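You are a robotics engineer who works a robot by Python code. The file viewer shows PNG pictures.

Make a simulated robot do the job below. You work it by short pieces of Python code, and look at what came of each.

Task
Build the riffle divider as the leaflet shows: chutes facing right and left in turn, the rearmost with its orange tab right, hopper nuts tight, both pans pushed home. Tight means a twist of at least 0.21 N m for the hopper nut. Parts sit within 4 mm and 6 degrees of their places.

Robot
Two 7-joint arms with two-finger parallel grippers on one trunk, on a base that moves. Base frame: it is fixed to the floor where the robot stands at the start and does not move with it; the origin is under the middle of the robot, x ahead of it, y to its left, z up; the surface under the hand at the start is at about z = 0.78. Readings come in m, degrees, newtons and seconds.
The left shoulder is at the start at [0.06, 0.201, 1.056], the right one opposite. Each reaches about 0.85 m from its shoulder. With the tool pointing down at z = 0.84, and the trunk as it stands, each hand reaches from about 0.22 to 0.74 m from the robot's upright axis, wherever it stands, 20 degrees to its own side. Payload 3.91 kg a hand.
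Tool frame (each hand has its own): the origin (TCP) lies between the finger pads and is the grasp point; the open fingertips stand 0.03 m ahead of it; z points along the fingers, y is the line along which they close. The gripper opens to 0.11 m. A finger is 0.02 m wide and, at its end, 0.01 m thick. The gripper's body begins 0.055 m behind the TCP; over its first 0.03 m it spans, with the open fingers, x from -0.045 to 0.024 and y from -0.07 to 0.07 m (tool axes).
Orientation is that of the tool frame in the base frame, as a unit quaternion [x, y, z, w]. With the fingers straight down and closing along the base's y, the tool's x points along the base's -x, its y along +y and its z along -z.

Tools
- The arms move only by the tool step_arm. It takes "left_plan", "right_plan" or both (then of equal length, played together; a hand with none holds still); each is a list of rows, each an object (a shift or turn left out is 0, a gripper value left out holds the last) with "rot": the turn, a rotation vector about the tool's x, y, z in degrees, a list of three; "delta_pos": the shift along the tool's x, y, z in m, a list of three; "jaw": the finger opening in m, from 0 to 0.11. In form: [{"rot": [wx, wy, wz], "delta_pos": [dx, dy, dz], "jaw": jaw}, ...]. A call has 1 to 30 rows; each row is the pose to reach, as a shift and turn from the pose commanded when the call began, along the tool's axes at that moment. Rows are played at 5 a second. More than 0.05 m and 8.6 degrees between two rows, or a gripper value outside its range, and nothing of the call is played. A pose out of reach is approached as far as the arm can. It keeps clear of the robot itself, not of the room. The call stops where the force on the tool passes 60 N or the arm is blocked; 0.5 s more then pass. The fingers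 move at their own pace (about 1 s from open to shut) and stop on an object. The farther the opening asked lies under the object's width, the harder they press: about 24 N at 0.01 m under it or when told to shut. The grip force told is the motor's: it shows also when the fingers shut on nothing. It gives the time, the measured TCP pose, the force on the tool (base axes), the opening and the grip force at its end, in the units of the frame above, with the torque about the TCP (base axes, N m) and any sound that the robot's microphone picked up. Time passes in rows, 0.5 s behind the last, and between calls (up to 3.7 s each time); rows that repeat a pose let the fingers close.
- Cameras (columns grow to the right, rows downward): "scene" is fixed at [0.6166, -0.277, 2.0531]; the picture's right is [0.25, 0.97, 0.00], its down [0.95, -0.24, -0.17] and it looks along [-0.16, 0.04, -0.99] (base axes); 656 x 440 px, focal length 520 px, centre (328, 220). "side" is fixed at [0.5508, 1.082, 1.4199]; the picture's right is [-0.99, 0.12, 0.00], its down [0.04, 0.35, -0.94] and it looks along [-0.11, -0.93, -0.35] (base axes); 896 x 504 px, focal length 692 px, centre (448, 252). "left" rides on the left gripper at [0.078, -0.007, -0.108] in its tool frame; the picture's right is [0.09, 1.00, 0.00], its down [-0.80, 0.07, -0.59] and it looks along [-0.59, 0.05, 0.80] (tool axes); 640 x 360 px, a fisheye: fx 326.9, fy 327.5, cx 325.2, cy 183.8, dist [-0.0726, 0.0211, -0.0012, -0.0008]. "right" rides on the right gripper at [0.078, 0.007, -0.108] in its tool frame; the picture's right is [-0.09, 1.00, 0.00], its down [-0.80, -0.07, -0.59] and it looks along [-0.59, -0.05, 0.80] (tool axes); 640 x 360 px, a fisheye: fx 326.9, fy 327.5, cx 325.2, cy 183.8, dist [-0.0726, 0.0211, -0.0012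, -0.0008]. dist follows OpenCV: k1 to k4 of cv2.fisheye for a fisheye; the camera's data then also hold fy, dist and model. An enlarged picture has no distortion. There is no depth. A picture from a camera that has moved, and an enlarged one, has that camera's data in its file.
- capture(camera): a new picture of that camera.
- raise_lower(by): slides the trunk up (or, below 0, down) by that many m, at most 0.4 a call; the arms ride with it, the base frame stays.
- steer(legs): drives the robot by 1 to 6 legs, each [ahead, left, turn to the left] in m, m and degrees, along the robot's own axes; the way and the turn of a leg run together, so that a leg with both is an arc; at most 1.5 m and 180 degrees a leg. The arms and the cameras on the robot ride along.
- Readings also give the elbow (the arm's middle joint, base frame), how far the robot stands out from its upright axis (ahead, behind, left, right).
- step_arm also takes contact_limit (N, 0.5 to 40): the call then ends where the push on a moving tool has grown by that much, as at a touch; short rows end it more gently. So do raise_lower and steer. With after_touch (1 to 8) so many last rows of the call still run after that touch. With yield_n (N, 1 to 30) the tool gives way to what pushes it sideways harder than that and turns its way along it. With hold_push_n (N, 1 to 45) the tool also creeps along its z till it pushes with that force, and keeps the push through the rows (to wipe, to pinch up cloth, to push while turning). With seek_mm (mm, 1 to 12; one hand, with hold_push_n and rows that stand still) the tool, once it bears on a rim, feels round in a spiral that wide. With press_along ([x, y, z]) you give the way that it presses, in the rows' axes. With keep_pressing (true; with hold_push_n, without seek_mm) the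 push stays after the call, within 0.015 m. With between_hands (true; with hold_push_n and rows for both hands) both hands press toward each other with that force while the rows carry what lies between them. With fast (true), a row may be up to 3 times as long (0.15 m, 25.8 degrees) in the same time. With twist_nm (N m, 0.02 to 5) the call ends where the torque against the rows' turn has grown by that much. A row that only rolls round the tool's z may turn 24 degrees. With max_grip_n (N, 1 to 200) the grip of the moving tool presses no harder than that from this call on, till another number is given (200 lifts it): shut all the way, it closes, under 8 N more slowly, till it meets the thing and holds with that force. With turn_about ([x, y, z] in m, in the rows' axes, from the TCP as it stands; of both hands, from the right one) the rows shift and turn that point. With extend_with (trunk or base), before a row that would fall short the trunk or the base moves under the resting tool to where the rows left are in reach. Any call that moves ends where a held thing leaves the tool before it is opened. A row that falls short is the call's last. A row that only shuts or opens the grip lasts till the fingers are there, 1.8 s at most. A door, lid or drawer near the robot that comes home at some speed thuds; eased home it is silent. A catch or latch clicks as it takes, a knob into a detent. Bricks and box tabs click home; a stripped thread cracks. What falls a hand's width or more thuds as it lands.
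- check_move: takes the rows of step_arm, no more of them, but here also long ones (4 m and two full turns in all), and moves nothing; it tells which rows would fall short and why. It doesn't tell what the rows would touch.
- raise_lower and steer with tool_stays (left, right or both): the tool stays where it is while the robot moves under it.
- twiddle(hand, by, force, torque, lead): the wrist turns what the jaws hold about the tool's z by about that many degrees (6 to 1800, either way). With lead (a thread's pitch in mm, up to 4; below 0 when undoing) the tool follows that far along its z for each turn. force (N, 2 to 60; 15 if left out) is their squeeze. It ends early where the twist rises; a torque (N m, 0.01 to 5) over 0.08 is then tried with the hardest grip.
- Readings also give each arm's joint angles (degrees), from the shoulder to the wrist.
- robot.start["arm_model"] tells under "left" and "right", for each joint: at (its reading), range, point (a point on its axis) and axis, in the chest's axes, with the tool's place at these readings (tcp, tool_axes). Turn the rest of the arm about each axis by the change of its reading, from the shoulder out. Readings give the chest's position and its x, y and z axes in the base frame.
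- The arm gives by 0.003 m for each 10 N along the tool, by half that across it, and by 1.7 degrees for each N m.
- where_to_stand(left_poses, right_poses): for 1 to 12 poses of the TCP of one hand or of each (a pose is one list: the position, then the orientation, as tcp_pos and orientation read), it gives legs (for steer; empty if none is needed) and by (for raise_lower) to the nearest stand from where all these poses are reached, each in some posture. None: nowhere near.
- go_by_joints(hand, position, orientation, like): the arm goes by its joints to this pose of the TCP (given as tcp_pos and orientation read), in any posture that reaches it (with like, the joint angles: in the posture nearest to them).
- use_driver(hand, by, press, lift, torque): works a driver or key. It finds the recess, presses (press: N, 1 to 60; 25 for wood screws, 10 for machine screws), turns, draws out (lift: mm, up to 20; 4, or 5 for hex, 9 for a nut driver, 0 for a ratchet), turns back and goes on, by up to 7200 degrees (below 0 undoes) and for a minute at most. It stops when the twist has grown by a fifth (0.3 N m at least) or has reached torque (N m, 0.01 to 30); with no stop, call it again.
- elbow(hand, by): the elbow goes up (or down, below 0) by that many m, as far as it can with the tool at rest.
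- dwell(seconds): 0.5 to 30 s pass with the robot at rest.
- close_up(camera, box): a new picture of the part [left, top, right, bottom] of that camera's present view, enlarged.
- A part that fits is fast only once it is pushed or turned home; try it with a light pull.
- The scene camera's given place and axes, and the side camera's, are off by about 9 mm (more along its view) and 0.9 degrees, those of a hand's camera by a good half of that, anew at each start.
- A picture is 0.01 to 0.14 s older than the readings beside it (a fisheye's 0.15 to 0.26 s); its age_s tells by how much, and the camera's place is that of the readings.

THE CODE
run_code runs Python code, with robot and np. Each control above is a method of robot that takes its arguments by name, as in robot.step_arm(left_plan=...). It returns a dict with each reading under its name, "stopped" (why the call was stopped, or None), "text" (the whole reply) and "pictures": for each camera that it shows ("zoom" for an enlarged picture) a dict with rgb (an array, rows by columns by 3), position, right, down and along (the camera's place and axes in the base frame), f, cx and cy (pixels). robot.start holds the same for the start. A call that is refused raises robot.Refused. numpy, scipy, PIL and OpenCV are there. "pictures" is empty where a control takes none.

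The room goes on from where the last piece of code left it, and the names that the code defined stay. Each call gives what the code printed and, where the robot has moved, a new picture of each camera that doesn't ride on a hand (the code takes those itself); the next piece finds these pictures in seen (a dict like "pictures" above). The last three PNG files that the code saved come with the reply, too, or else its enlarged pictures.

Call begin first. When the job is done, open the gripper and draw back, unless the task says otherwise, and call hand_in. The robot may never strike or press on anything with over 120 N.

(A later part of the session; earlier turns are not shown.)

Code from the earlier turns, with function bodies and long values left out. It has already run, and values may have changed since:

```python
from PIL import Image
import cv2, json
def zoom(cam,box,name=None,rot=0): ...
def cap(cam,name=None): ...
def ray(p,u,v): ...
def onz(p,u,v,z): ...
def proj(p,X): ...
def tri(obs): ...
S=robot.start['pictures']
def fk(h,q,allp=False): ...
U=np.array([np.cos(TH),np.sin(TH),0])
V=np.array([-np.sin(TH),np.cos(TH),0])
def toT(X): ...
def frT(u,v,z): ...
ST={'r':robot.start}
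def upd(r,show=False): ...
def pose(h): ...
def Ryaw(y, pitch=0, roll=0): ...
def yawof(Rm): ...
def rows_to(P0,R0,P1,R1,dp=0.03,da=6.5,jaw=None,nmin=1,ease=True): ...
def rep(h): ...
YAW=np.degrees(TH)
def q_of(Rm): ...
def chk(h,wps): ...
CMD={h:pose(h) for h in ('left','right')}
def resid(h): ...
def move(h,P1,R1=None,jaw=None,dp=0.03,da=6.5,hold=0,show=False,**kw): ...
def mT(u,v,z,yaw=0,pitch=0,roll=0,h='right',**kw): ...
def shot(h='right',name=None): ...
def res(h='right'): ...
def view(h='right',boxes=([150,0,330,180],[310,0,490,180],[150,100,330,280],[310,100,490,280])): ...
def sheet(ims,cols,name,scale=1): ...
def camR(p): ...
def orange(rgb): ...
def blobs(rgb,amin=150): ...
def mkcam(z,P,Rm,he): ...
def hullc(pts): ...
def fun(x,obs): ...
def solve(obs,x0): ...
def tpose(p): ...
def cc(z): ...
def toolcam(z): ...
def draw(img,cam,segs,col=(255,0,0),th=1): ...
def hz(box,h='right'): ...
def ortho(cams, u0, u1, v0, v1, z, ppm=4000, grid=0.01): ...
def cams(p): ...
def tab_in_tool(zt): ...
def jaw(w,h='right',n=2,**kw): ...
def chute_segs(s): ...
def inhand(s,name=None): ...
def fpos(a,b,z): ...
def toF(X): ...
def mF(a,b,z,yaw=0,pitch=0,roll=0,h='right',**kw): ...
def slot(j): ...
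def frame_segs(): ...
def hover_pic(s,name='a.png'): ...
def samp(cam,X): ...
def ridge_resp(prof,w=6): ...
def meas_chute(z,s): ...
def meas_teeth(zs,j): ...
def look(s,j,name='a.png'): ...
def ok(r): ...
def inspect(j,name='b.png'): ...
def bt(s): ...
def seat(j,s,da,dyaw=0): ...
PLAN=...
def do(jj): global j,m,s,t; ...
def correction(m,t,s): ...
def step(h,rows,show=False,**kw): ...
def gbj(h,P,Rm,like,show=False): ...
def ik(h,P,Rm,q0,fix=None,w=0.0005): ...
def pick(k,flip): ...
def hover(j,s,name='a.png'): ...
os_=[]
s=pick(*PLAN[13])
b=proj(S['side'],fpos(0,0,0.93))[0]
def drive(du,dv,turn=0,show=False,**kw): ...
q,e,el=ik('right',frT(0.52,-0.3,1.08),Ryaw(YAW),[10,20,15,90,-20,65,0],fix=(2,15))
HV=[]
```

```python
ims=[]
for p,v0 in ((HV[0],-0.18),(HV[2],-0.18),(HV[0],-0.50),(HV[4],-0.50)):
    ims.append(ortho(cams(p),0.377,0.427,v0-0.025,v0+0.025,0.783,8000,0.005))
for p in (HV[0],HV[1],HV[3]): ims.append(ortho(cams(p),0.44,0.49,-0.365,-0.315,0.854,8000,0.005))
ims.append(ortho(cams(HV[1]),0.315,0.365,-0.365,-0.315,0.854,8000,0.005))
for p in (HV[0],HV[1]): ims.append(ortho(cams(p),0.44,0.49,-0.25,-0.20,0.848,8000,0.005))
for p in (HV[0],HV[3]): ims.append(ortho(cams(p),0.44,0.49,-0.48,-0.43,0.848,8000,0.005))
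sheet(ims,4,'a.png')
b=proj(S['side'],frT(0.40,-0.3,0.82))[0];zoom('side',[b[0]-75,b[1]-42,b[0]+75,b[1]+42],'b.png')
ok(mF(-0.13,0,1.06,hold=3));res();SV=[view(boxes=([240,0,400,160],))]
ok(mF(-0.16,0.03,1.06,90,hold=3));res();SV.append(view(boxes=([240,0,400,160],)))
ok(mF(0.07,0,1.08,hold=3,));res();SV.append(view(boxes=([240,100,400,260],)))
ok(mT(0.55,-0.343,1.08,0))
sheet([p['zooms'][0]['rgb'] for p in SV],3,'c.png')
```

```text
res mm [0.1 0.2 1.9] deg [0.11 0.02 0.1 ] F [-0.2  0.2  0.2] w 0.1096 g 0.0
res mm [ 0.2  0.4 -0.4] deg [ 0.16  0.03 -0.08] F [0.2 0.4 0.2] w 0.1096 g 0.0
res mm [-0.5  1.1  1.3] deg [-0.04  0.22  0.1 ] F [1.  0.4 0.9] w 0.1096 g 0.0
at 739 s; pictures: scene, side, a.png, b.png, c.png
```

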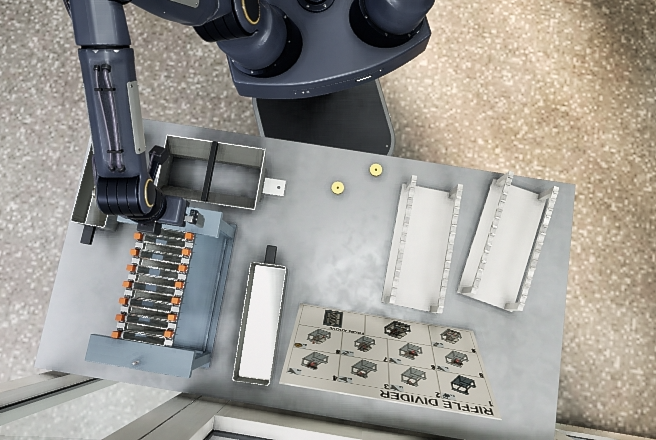

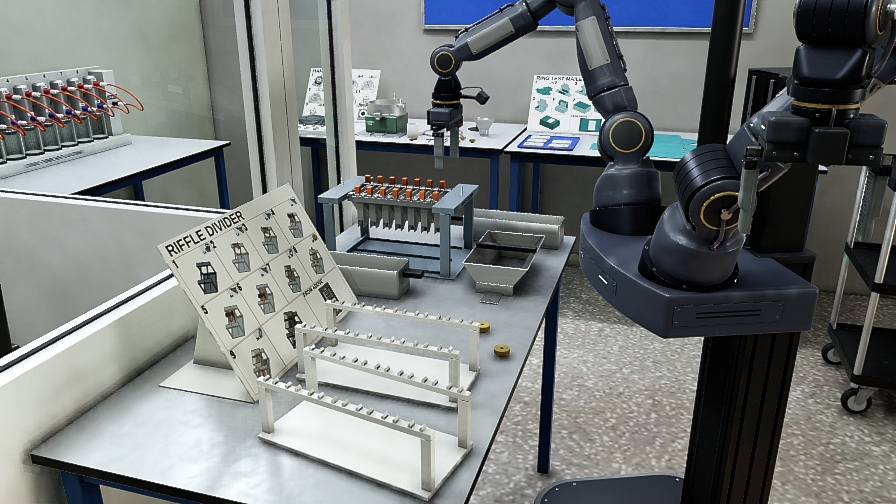

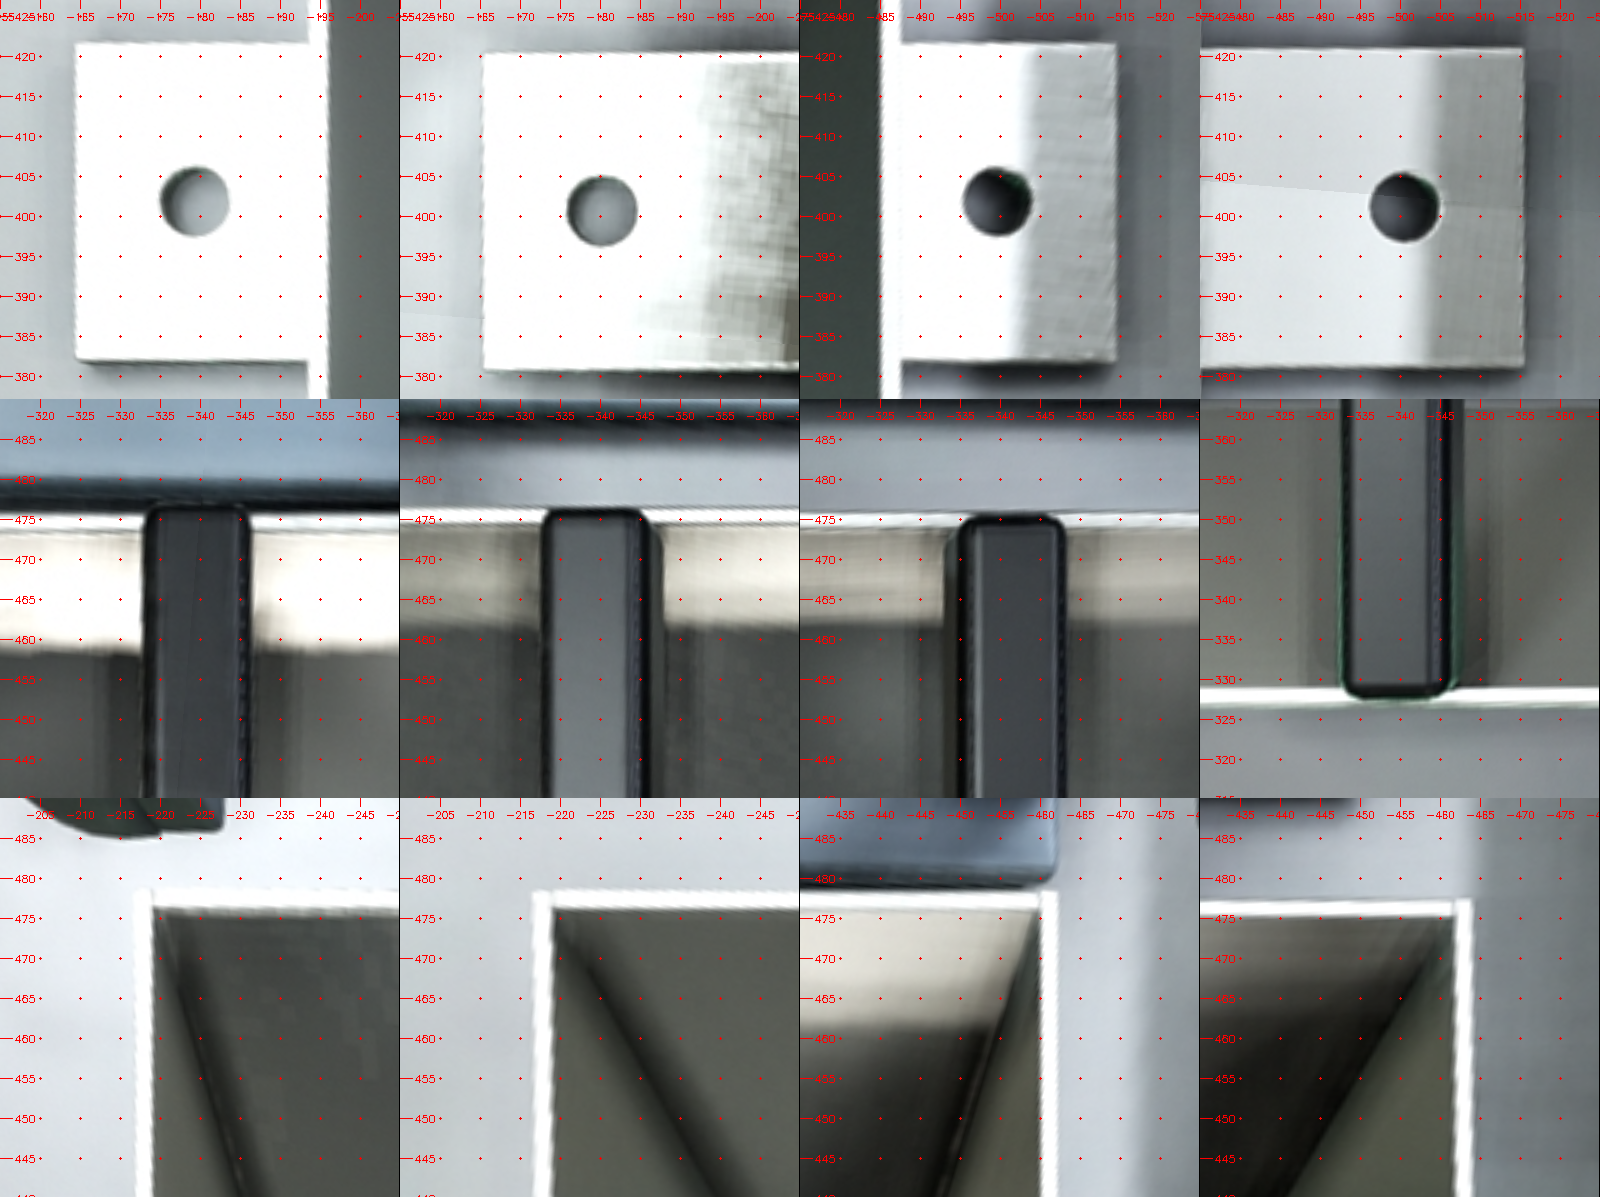

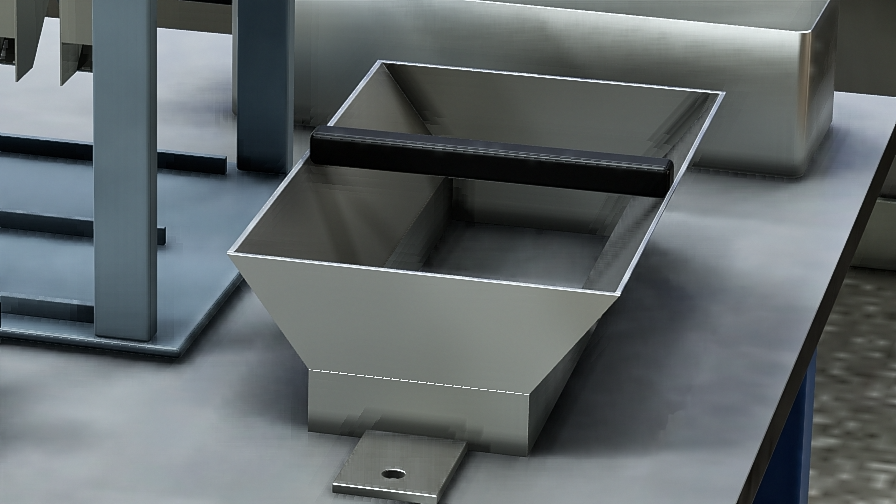

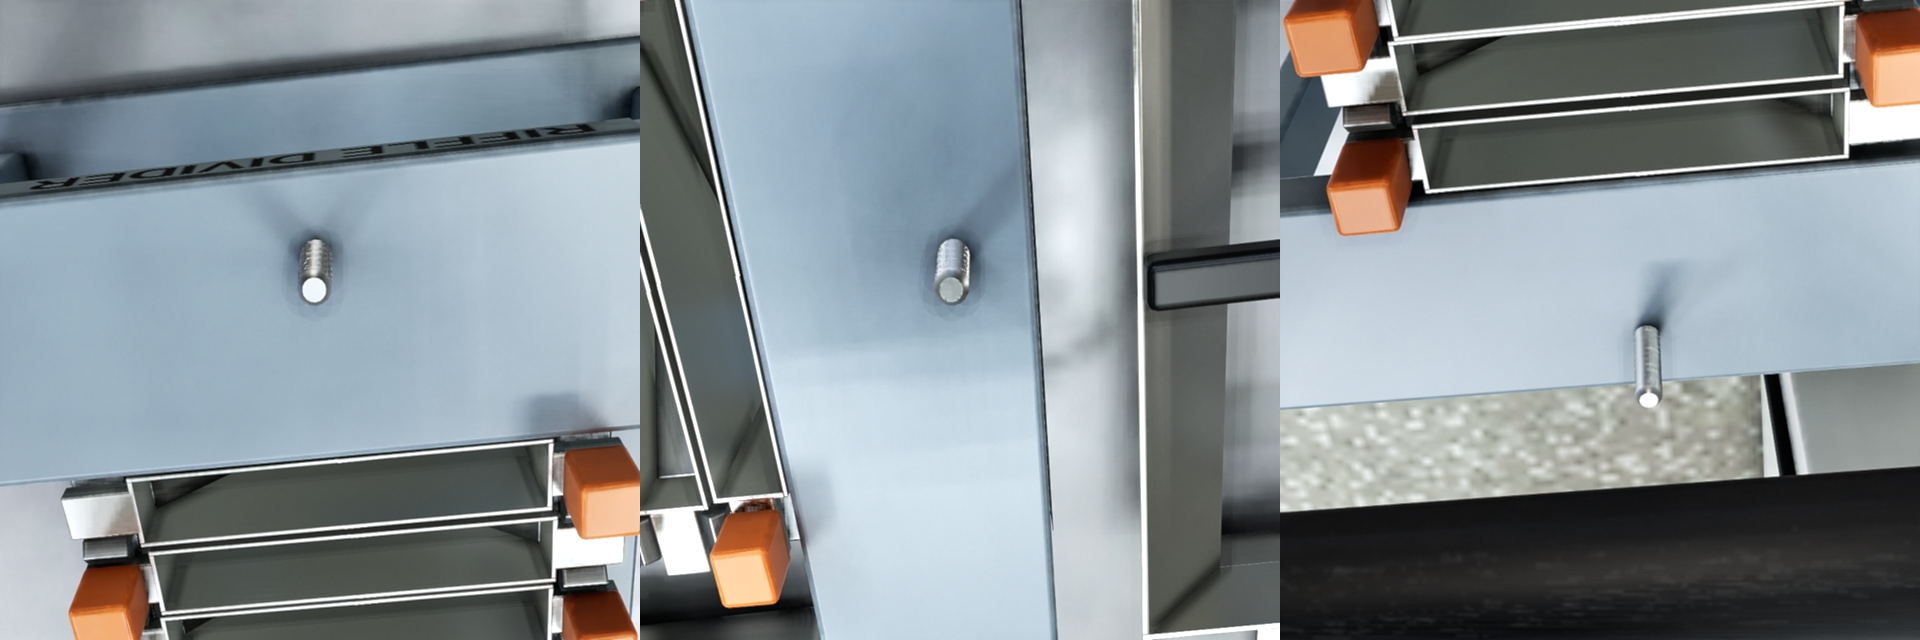

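```python
z0,z1_,z2_=[cc(p['zooms'][0]) for p in SV]
X,e=tri([(z0,314.5,289),(z1_,951-640,289)]);print('front stud top',toF(X),e)
print('front base',toF(onz(z0,316,252,0.962)),toF(onz(z1_,954-640,254,0.962)))
print('rear top',toF(onz(z2_,1648.5-1280,399.5,X[2])),'base',toF(onz(z2_,1646-1280,334,0.962)))
HU,HVv=0.4014,-0.340
ok(mT(HU,HVv,1.0,0,jaw=0.04));ok(mT(HU,HVv,0.90,0,dp=0.02,hold=2));
ZH=0.860
ok(mT(HU,HVv,ZH,0,dp=0.01,hold=3,contact_limit=5));res()
z=hz([240,40,410,210]);im=z['rgb'].copy()
draw(im,toolcam(z),[[[.07,sy*.0065,ZH-.8525],[-.07,sy*.0065,ZH-.8525]] for sy in(-1,1)]);Image.fromarray(im).save('a.png')
b=proj(S['side'],frT(0.40,-0.3,0.84))[0];zoom('side',[b[0]-75,b[1]-42,b[0]+75,b[1]+42],'b.png');
```

```text
front stud top [-0.1599  0.0004  0.9837] [0.0, 0.0]
front base [-0.1609  0.0004  0.962 ] [-0.1602 -0.0003  0.962 ]
rear top [ 0.1622 -0.0004  0.9837] base [ 0.1603 -0.0004  0.962 ]
res mm [-0.8  1.2  1.3] deg [-0.11 -0.02  0.13] F [-0.5  0.2  0.1] w 0.0399 g 0.0
at 746 s; pictures: scene, side, a.png, b.png
```

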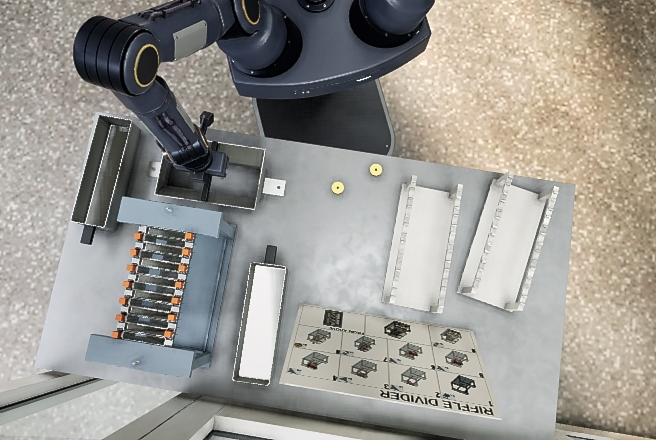

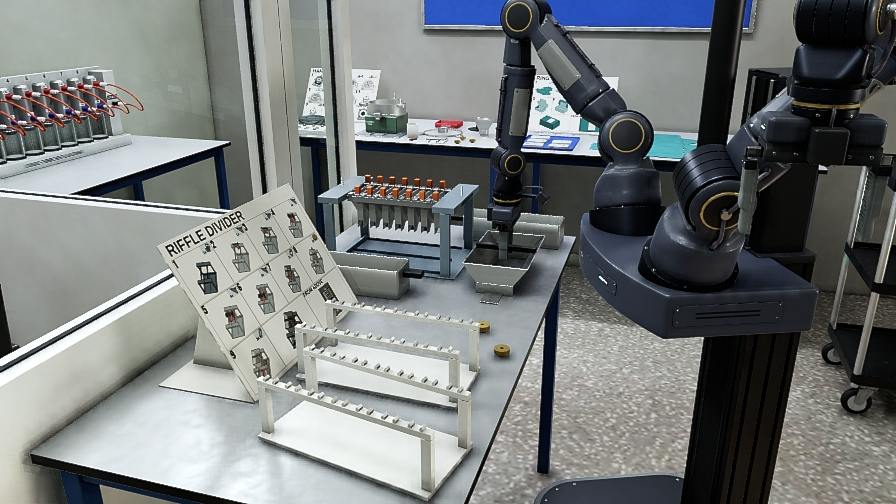

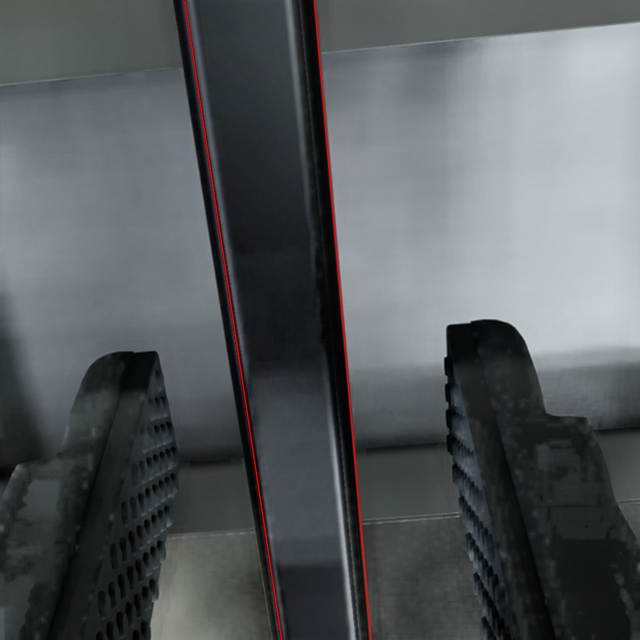

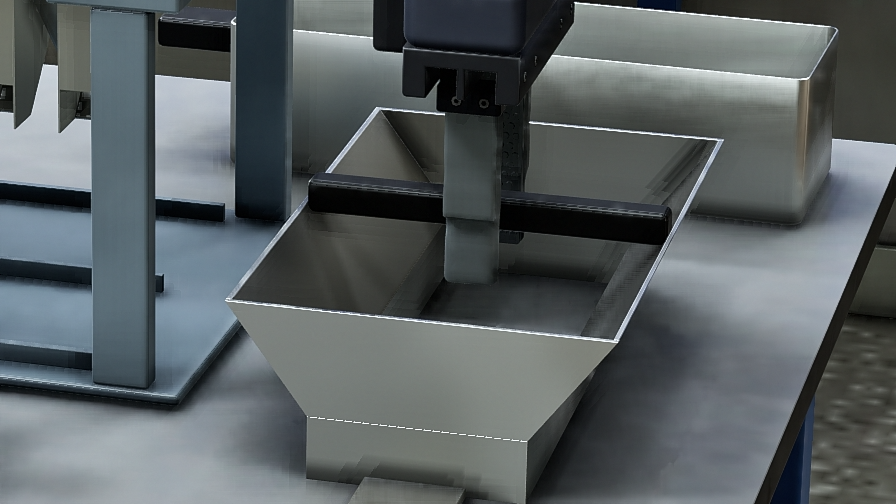

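```python
HVv=-0.3404;ZH=0.855
ok(mT(HU,HVv,ZH,0,hold=1,contact_limit=5))
ok(jaw(0.0,n=4));res()
def hop_pics():
    return [hz([20,0,330,230]),hz([310,0,620,230])]
def hop_segs():
    zr=ZH-0.8475
    return [[[.0755,.1222,zr],[.0755,-.1222,zr],[-.0755,-.1222,zr],[-.0755,.1222,zr],[.0755,.1222,zr]],[[.042,.121,ZH-.78],[.042,-.121,ZH-.78],[-.042,-.121,ZH-.78],[-.042,.121,ZH-.78],[.042,.121,ZH-.78]]]
def dense(g,n=20): 
    g=np.array(g);return np.vstack([np.linspace(a,b,n) for a,b in zip(g[:-1],g[1:])])
h0=shot();hp0=hop_pics()
ok(mT(HU,HVv,ZH+0.015,0,dp=0.003,hold=4));res();rep('right')
h1=shot();hp1=hop_pics()
sheet([draw(p['rgb'].copy(),toolcam(p),[dense(g) for g in hop_segs()]) for p in hp0+hp1],2,'a.png')
b=proj(S['side'],frT(0.40,-0.3,0.83))[0];zoom('side',[b[0]-75,b[1]-42,b[0]+75,b[1]+42],'b.png');
```

```text
res mm [0.  0.1 0.7] deg [0.   0.   0.13] F [ 0.  -1.3  1.9] w 0.014 g 24.2
res mm [1.3 0.2 0.5] deg [-0.11 -0.02  0.13] F [ 0.4  0.6 -3.7] w 0.014 g 23.3
right T [ 0.4027 -0.3402  0.8705] yaw -23.07 z [ 0.0004 -0.002  -1.    ] F [ 0.4  0.6 -3.7] M [-0.02 -0.02 -0.01] w 0.014 g 23.3 q [17.0, 33.0, -21.0, 131.4, -42.8, 8.2, 31.4] chest z 1.1364
at 751 s; pictures: scene, side, a.png, b.png
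```

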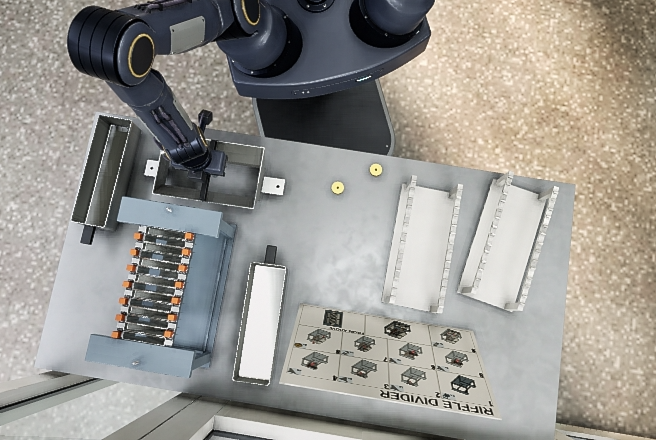

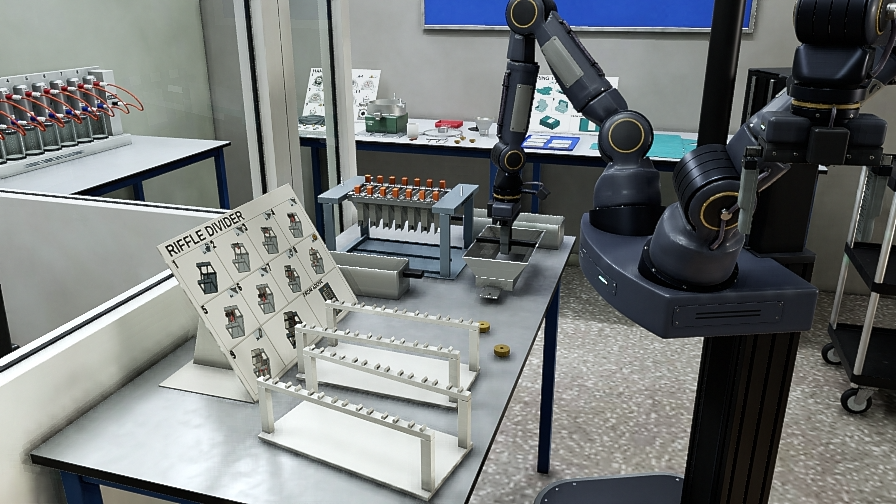

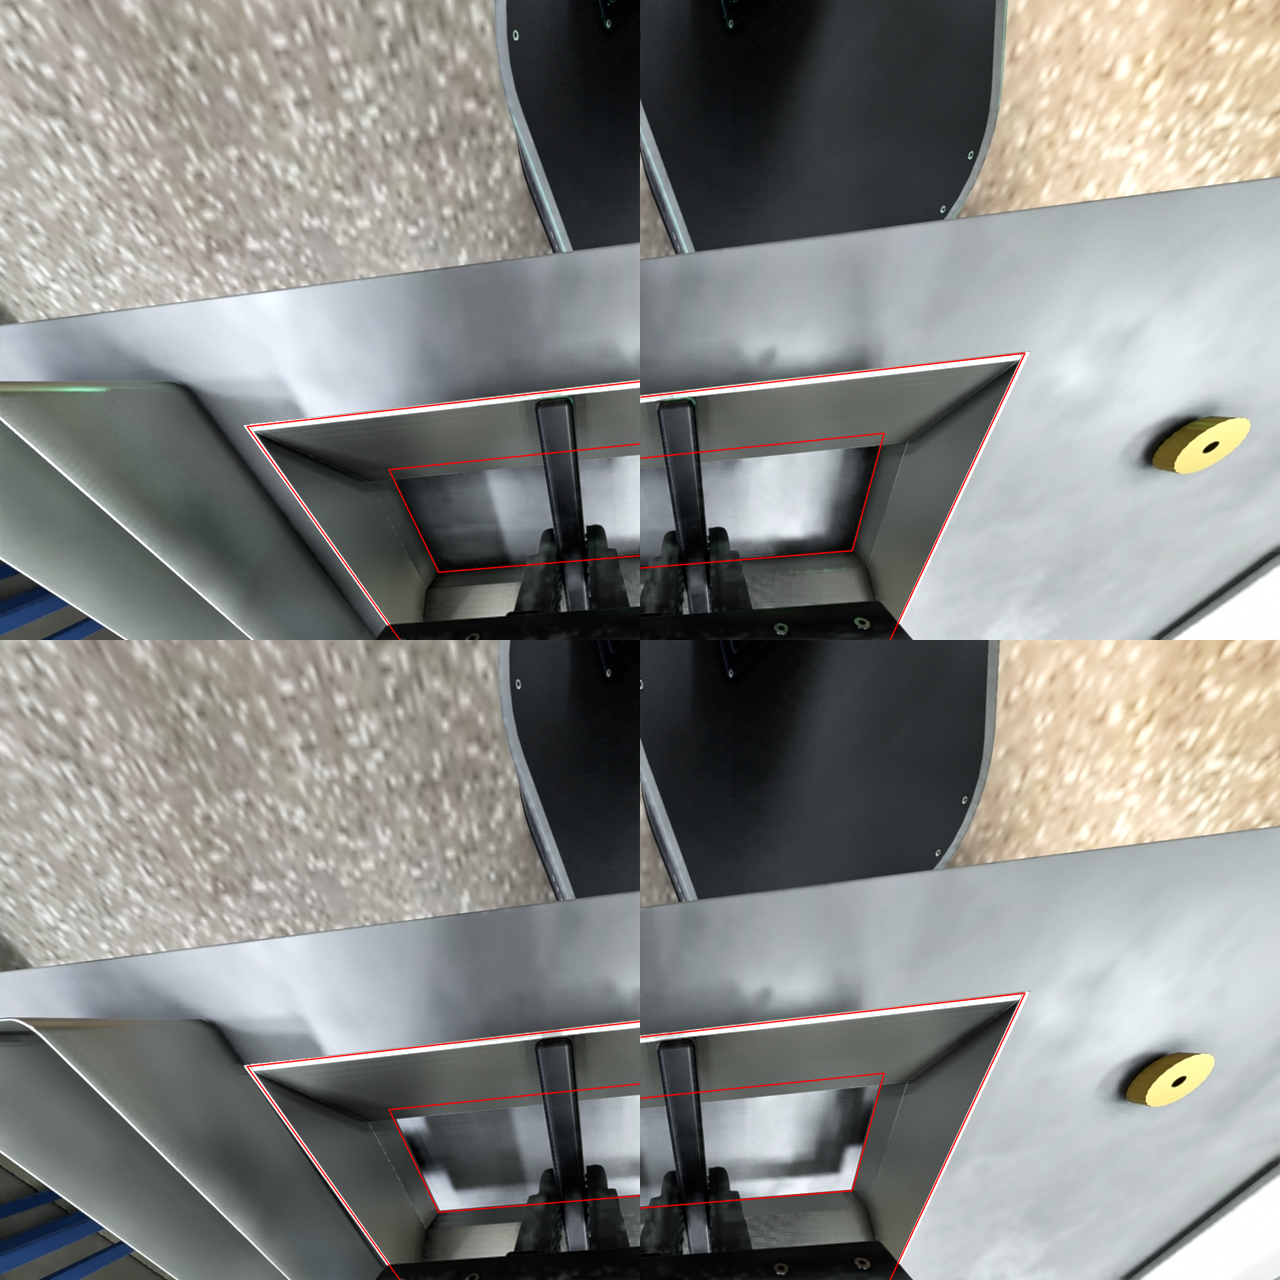

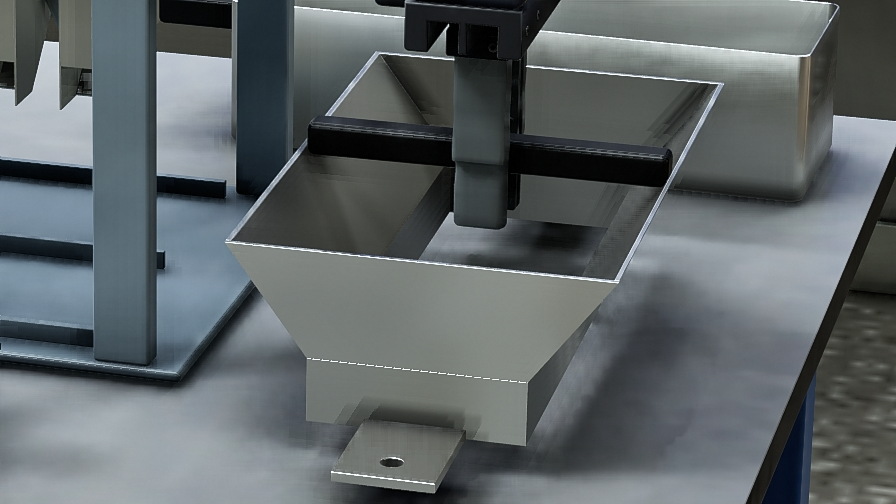

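```python
ok(mT(HU,HVv,0.96,0,dp=0.012,contact_limit=5));rep('right')
ok(mT(HU,HVv,1.095,0,dp=0.015));rep('right')
ok(mF(-0.02,0,1.105,0,dp=0.02));rep('right')
ok(mF(0,0,1.105,-90,da=4));rep('right')
ZHS=ZH-0.78+0.962
ok(mF(0,0,ZHS+0.026,-90,dp=0.008,hold=4,contact_limit=3));res();rep('right')
def stud_pics(name='a.png'):
    ims=[];out={}
    for cam in ('side','scene'):
        for a in (0.16,-0.16):
            b=proj(S[cam],fpos(a,0,0.978))[0];w,h=(75,42) if cam=='side' else (55,37)
            z=zoom(cam,[b[0]-w,b[1]-h,b[0]+w,b[1]+h]);out[cam,a]=z
            H,W=z['rgb'].shape[:2];ims.append(cv2.resize(z['rgb'][H//2-130:H//2+130,W//2-160:W//2+160],None,fx=2,fy=2,interpolation=cv2.INTER_CUBIC))
    sheet(ims,2,name);return out
SP=stud_pics()
hp2=hop_pics();sheet([draw(p['rgb'].copy(),toolcam(p),[dense(g) for g in hop_segs()]) for p in hp2],2,'b.png')
```

```text
right T [ 0.4018 -0.3405  0.9607] yaw -22.96 z [-0.0011 -0.0043 -1.    ] F [ 0.6 -0.1 -3.3] M [-0.01 -0.01  0.02] w 0.014 g 24.2 q [19.7, 12.2, -10.7, 132.6, -32.7, 29.2, 21.0] chest z 1.1364
right T [ 0.3999 -0.3402  1.0957] yaw -23.18 z [-0.0012 -0.0043 -1.    ] F [ 0.3 -1.4 -3.3] M [-0.02  0.01 -0.02] w 0.014 g 23.6 q [14.3, -8.7, -4.5, 123.6, -22.9, 60.5, 14.9] chest z 1.1364
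right T [ 0.6643 -0.3786  1.1044] yaw -23.54 z [-0.002  -0.0004 -1.    ] F [-0.   0.3 -3.4] M [ 0.    0.   -0.01] w 0.014 g 23.7 q [22.0, 31.7, -4.7, 63.5, -16.0, 76.3, 0.3] chest z 1.1357
right T [ 0.6828 -0.3787  1.1047] yaw -113.83 z [ 0.  0. -1.] F [ 0.7 -0.6 -3.5] M [ 0.02 -0.01 -0.01] w 0.014 g 23.6 q [13.5, 36.6, -22.0, 57.0, -4.3, 78.1, 84.0] chest z 1.1357
res mm [ 0.5 -0.2  1. ] deg [-0.1   0.06  0.08] F [ 0.2 -0.  -2.8] w 0.014 g 24.2
right T [ 0.6839 -0.3792  1.064 ] yaw -113.67 z [-0.0011 -0.0017 -1.    ] F [ 0.2 -0.  -2.8] M [ 0.02  0.01 -0.02] w 0.014 g 24.2 q [14.7, 38.7, -21.9, 60.9, -3.8, 72.0, 83.7] chest z 1.1357
at 770 s; pictures: scene, side, a.png, b.png
```

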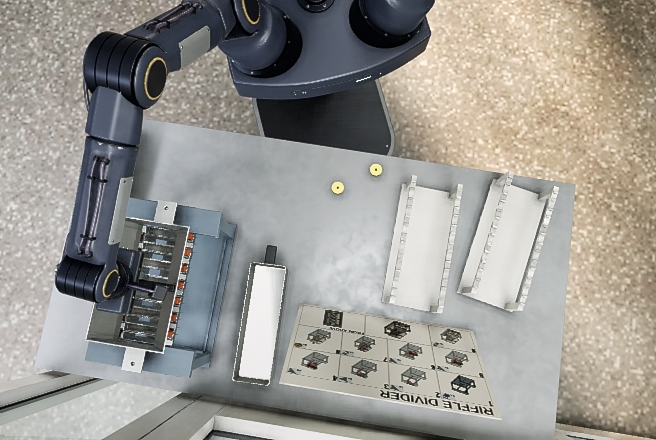

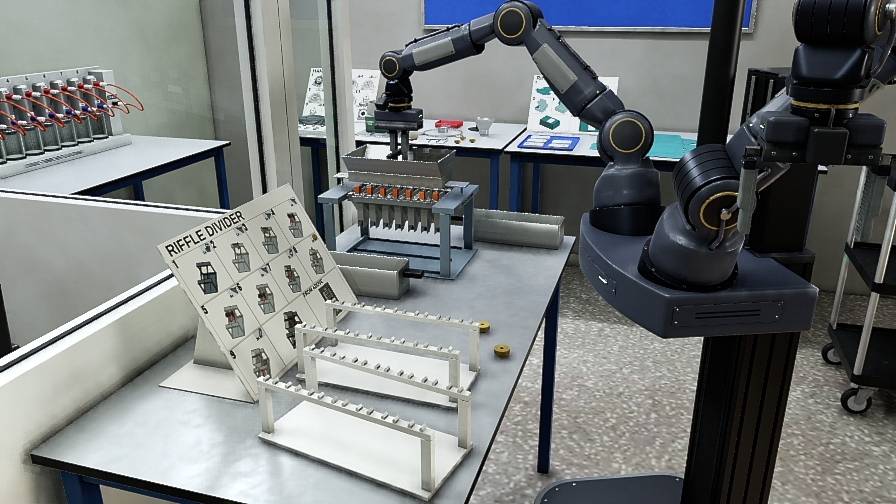

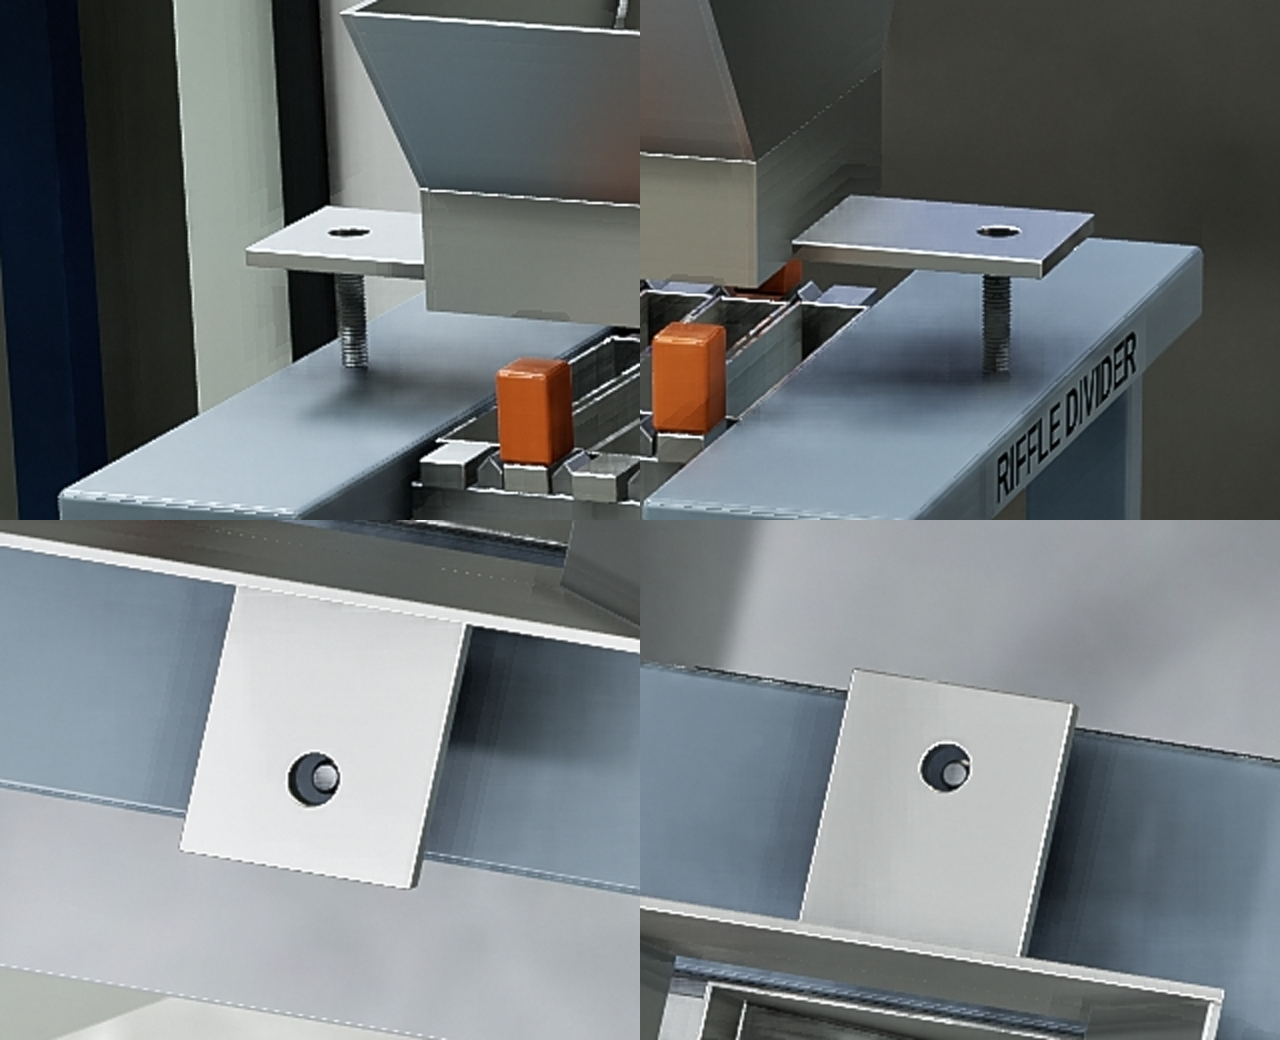

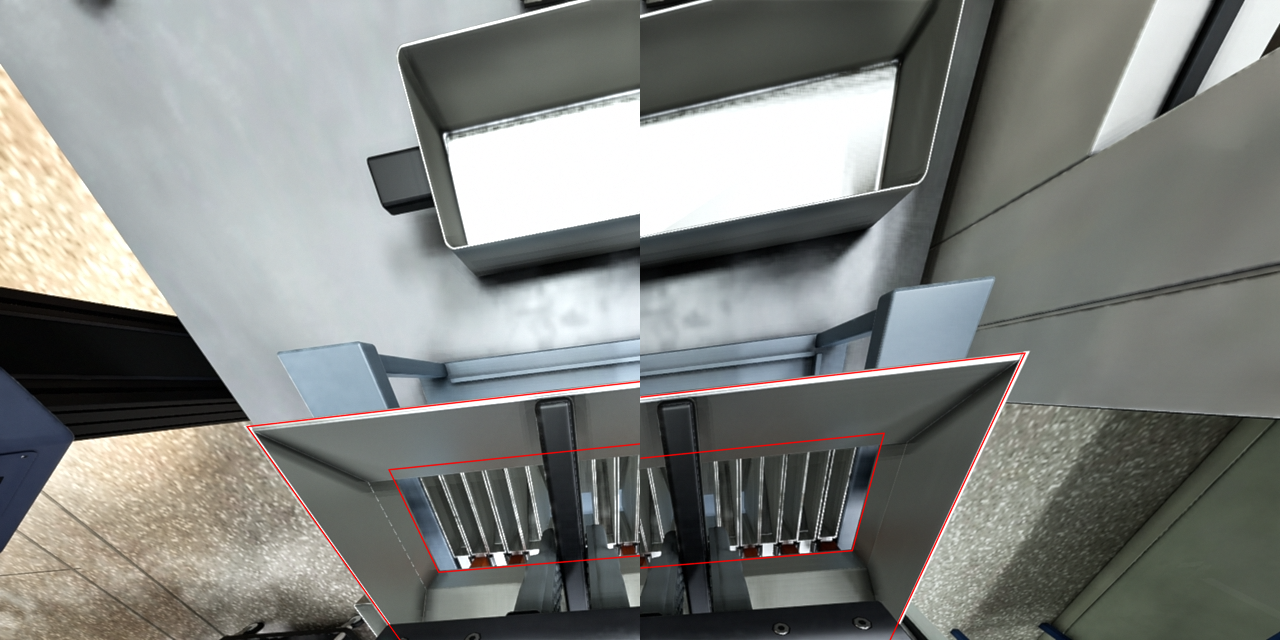

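```python
r=mF(0.0001,-0.0004,ZHS+0.015,-90,dp=0.002,hold=4,contact_limit=2.5);res();rep('right')
SP=stud_pics()
if not r['stopped']:
    r=mF(0.0001,-0.0004,ZHS+0.003,-90,dp=0.002,hold=4,contact_limit=3);res();rep('right')
    SP=stud_pics('b.png')
```

```text
res mm [ 0.7 -0.2 -0.7] deg [-0.1   0.06  0.08] F [-0.2  0.1 -3.5] w 0.014 g 23.4
right T [ 0.6842 -0.3796  1.0513] yaw -113.67 z [-0.0011 -0.0017 -1.    ] F [-0.2  0.1 -3.5] M [0.01 0.01 0.02] w 0.014 g 23.4 q [15.0, 39.4, -21.8, 61.8, -3.6, 70.3, 83.6] chest z 1.1357
res mm [ 1.  -1.1  0.6] deg [0.   0.   0.08] F [-0.5  0.3 -3.9] w 0.014 g 24.7
right T [ 0.6845 -0.3805  1.0406] yaw -113.67 z [ 0.  0. -1.] F [-0.5  0.3 -3.9] M [-0.03 -0.02 -0.05] w 0.014 g 24.7 q [15.5, 40.2, -21.8, 62.5, -3.4, 68.8, 83.5] chest z 1.1357
at 775 s; pictures: scene, side, a.png, b.png
```

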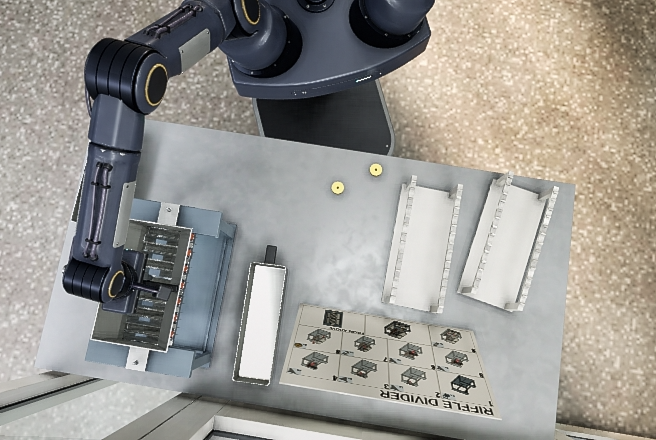

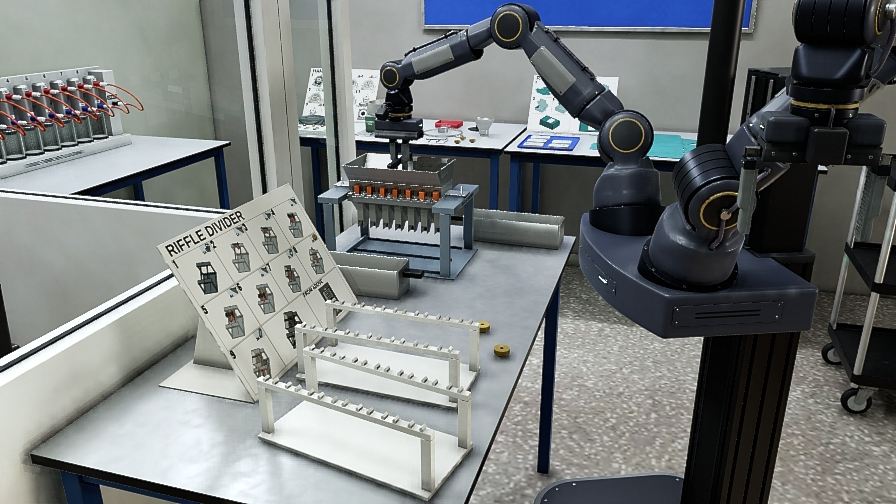

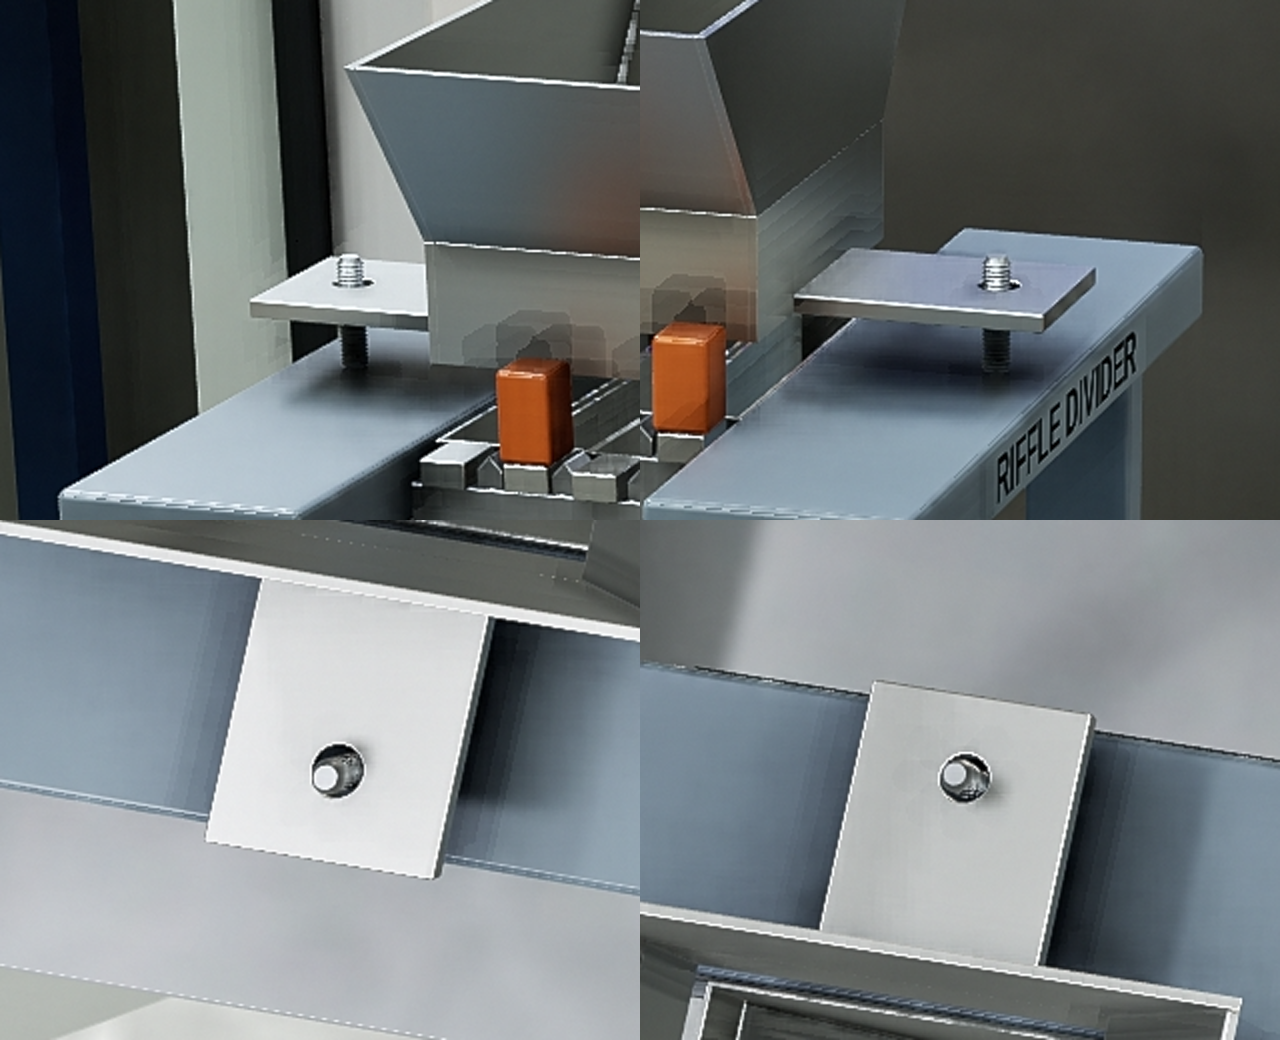

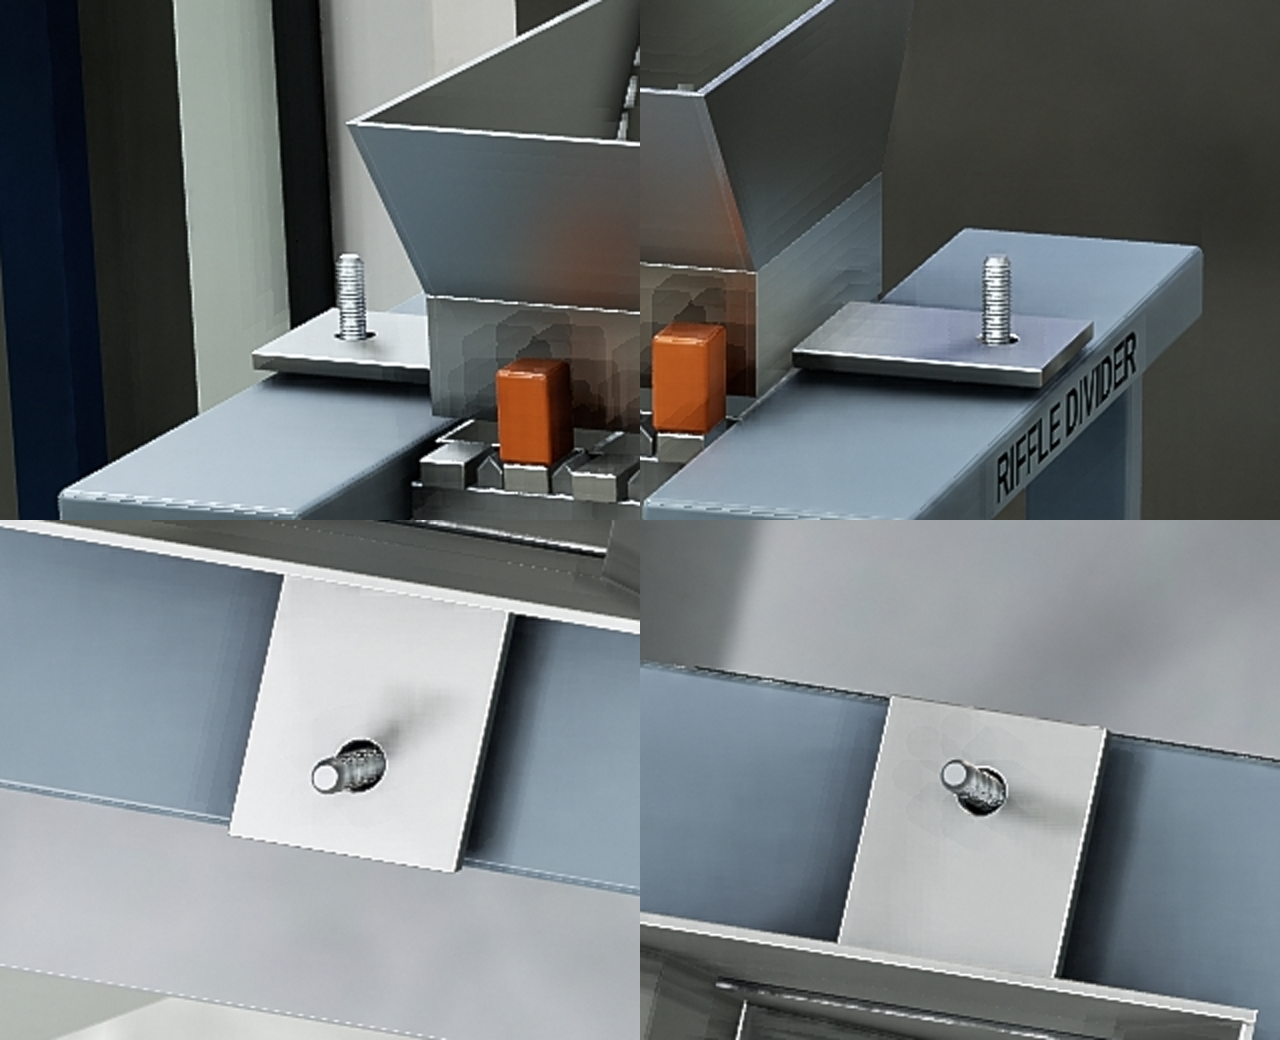

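```python
for dz in (0.002,0.001,0,-0.001,-0.002):
    r=ok(mF(0.0001,-0.0003,ZHS+dz,-90,hold=4));print(dz,r.get('right_mean force'),end=' ');res()
    if r['right_wrist_force'][2]>-0.5: break
jaw(0.04,n=3)
ok(mF(0,0,1.13,-90,dp=0.012))
SP=stud_pics()
ok(mT(0.55,-0.15,1.13,0));rep('right')
ok(mT(0.40,-0.0,1.0,0,jaw=0.06));rep('right')
NV=[]
for a in [(0.365,0.01,0.93,0),(0.40,-0.01,0.90,0),(0.37,0.04,0.93,90)]:
    ok(mT(*a,hold=3));res();NV.append(view(boxes=([100,0,330,180],[310,0,540,180])))
rep('right')
sheet([z['rgb'] for p in NV for z in p['zooms']],2,'b.png',0.8)
```

```text
0.002 [-0.1, -0.3, -3.65] res mm [ 0.9 -0.9  0.4] deg [-0.1   0.06  0.08] F [-0.1  0.1 -3.6] w 0.014 g 24.2
0.001 [-0.44, -0.11, -4.13] res mm [-0.2  0.5  0.3] deg [0.06 0.1  0.08] F [ 0.5  0.2 -3.6] w 0.014 g 23.9
0 [-0.24, -0.31, -1.34] res mm [-0.2  0.7  1.2] deg [0.   0.   0.08] F [0.6 0.1 0.2] w 0.014 g 23.6
right T [ 0.5497 -0.1487  1.1302] yaw -23.18 z [ 0.0028 -0.0035 -1.    ] F [-0.4  0.6 -1. ] M [ 0.01 -0.01 -0.05] w 0.0396 g 0.1 q [-8.4, 24.7, -3.4, 86.3, -19.8, 72.0, 35.1] chest z 1.1372
right T [ 0.3989 -0.0001  1.0003] yaw -23.18 z [ 0.0004 -0.002  -1.    ] F [ 0.1 -0.6  0.9] M [-0.02  0.01  0.  ] w 0.0598 g 0.2 q [-27.6, 39.4, 0.0, 105.1, -24.3, 47.7, 69.2] chest z 1.1349
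res mm [-0.3 -1.   1.2] deg [0.   0.   0.02] F [-0.7  0.4  0.1] w 0.0598 g 0.0
res mm [ 0.4  0.6 -1.1] deg [0.   0.   0.02] F [ 0.6 -1.1 -0.3] w 0.0598 g 0.1
res mm [-0.3 -0.7  0.3] deg [ 0.16  0.03 -0.21] F [-0.5 -0.1 -0.9] w 0.0598 g 0.0
right T [0.3697 0.0393 0.9303] yaw 66.59 z [-0.0006  0.0028 -1.    ] F [-0.5 -0.1 -0.9] M [ 0.01 -0.01  0.02] w 0.0598 g 0.0 q [-16.9, 53.7, 18.6, 103.5, -47.5, 46.1, 2.9] chest z 1.1352
at 796 s; pictures: scene, side, a.png, b.png
```

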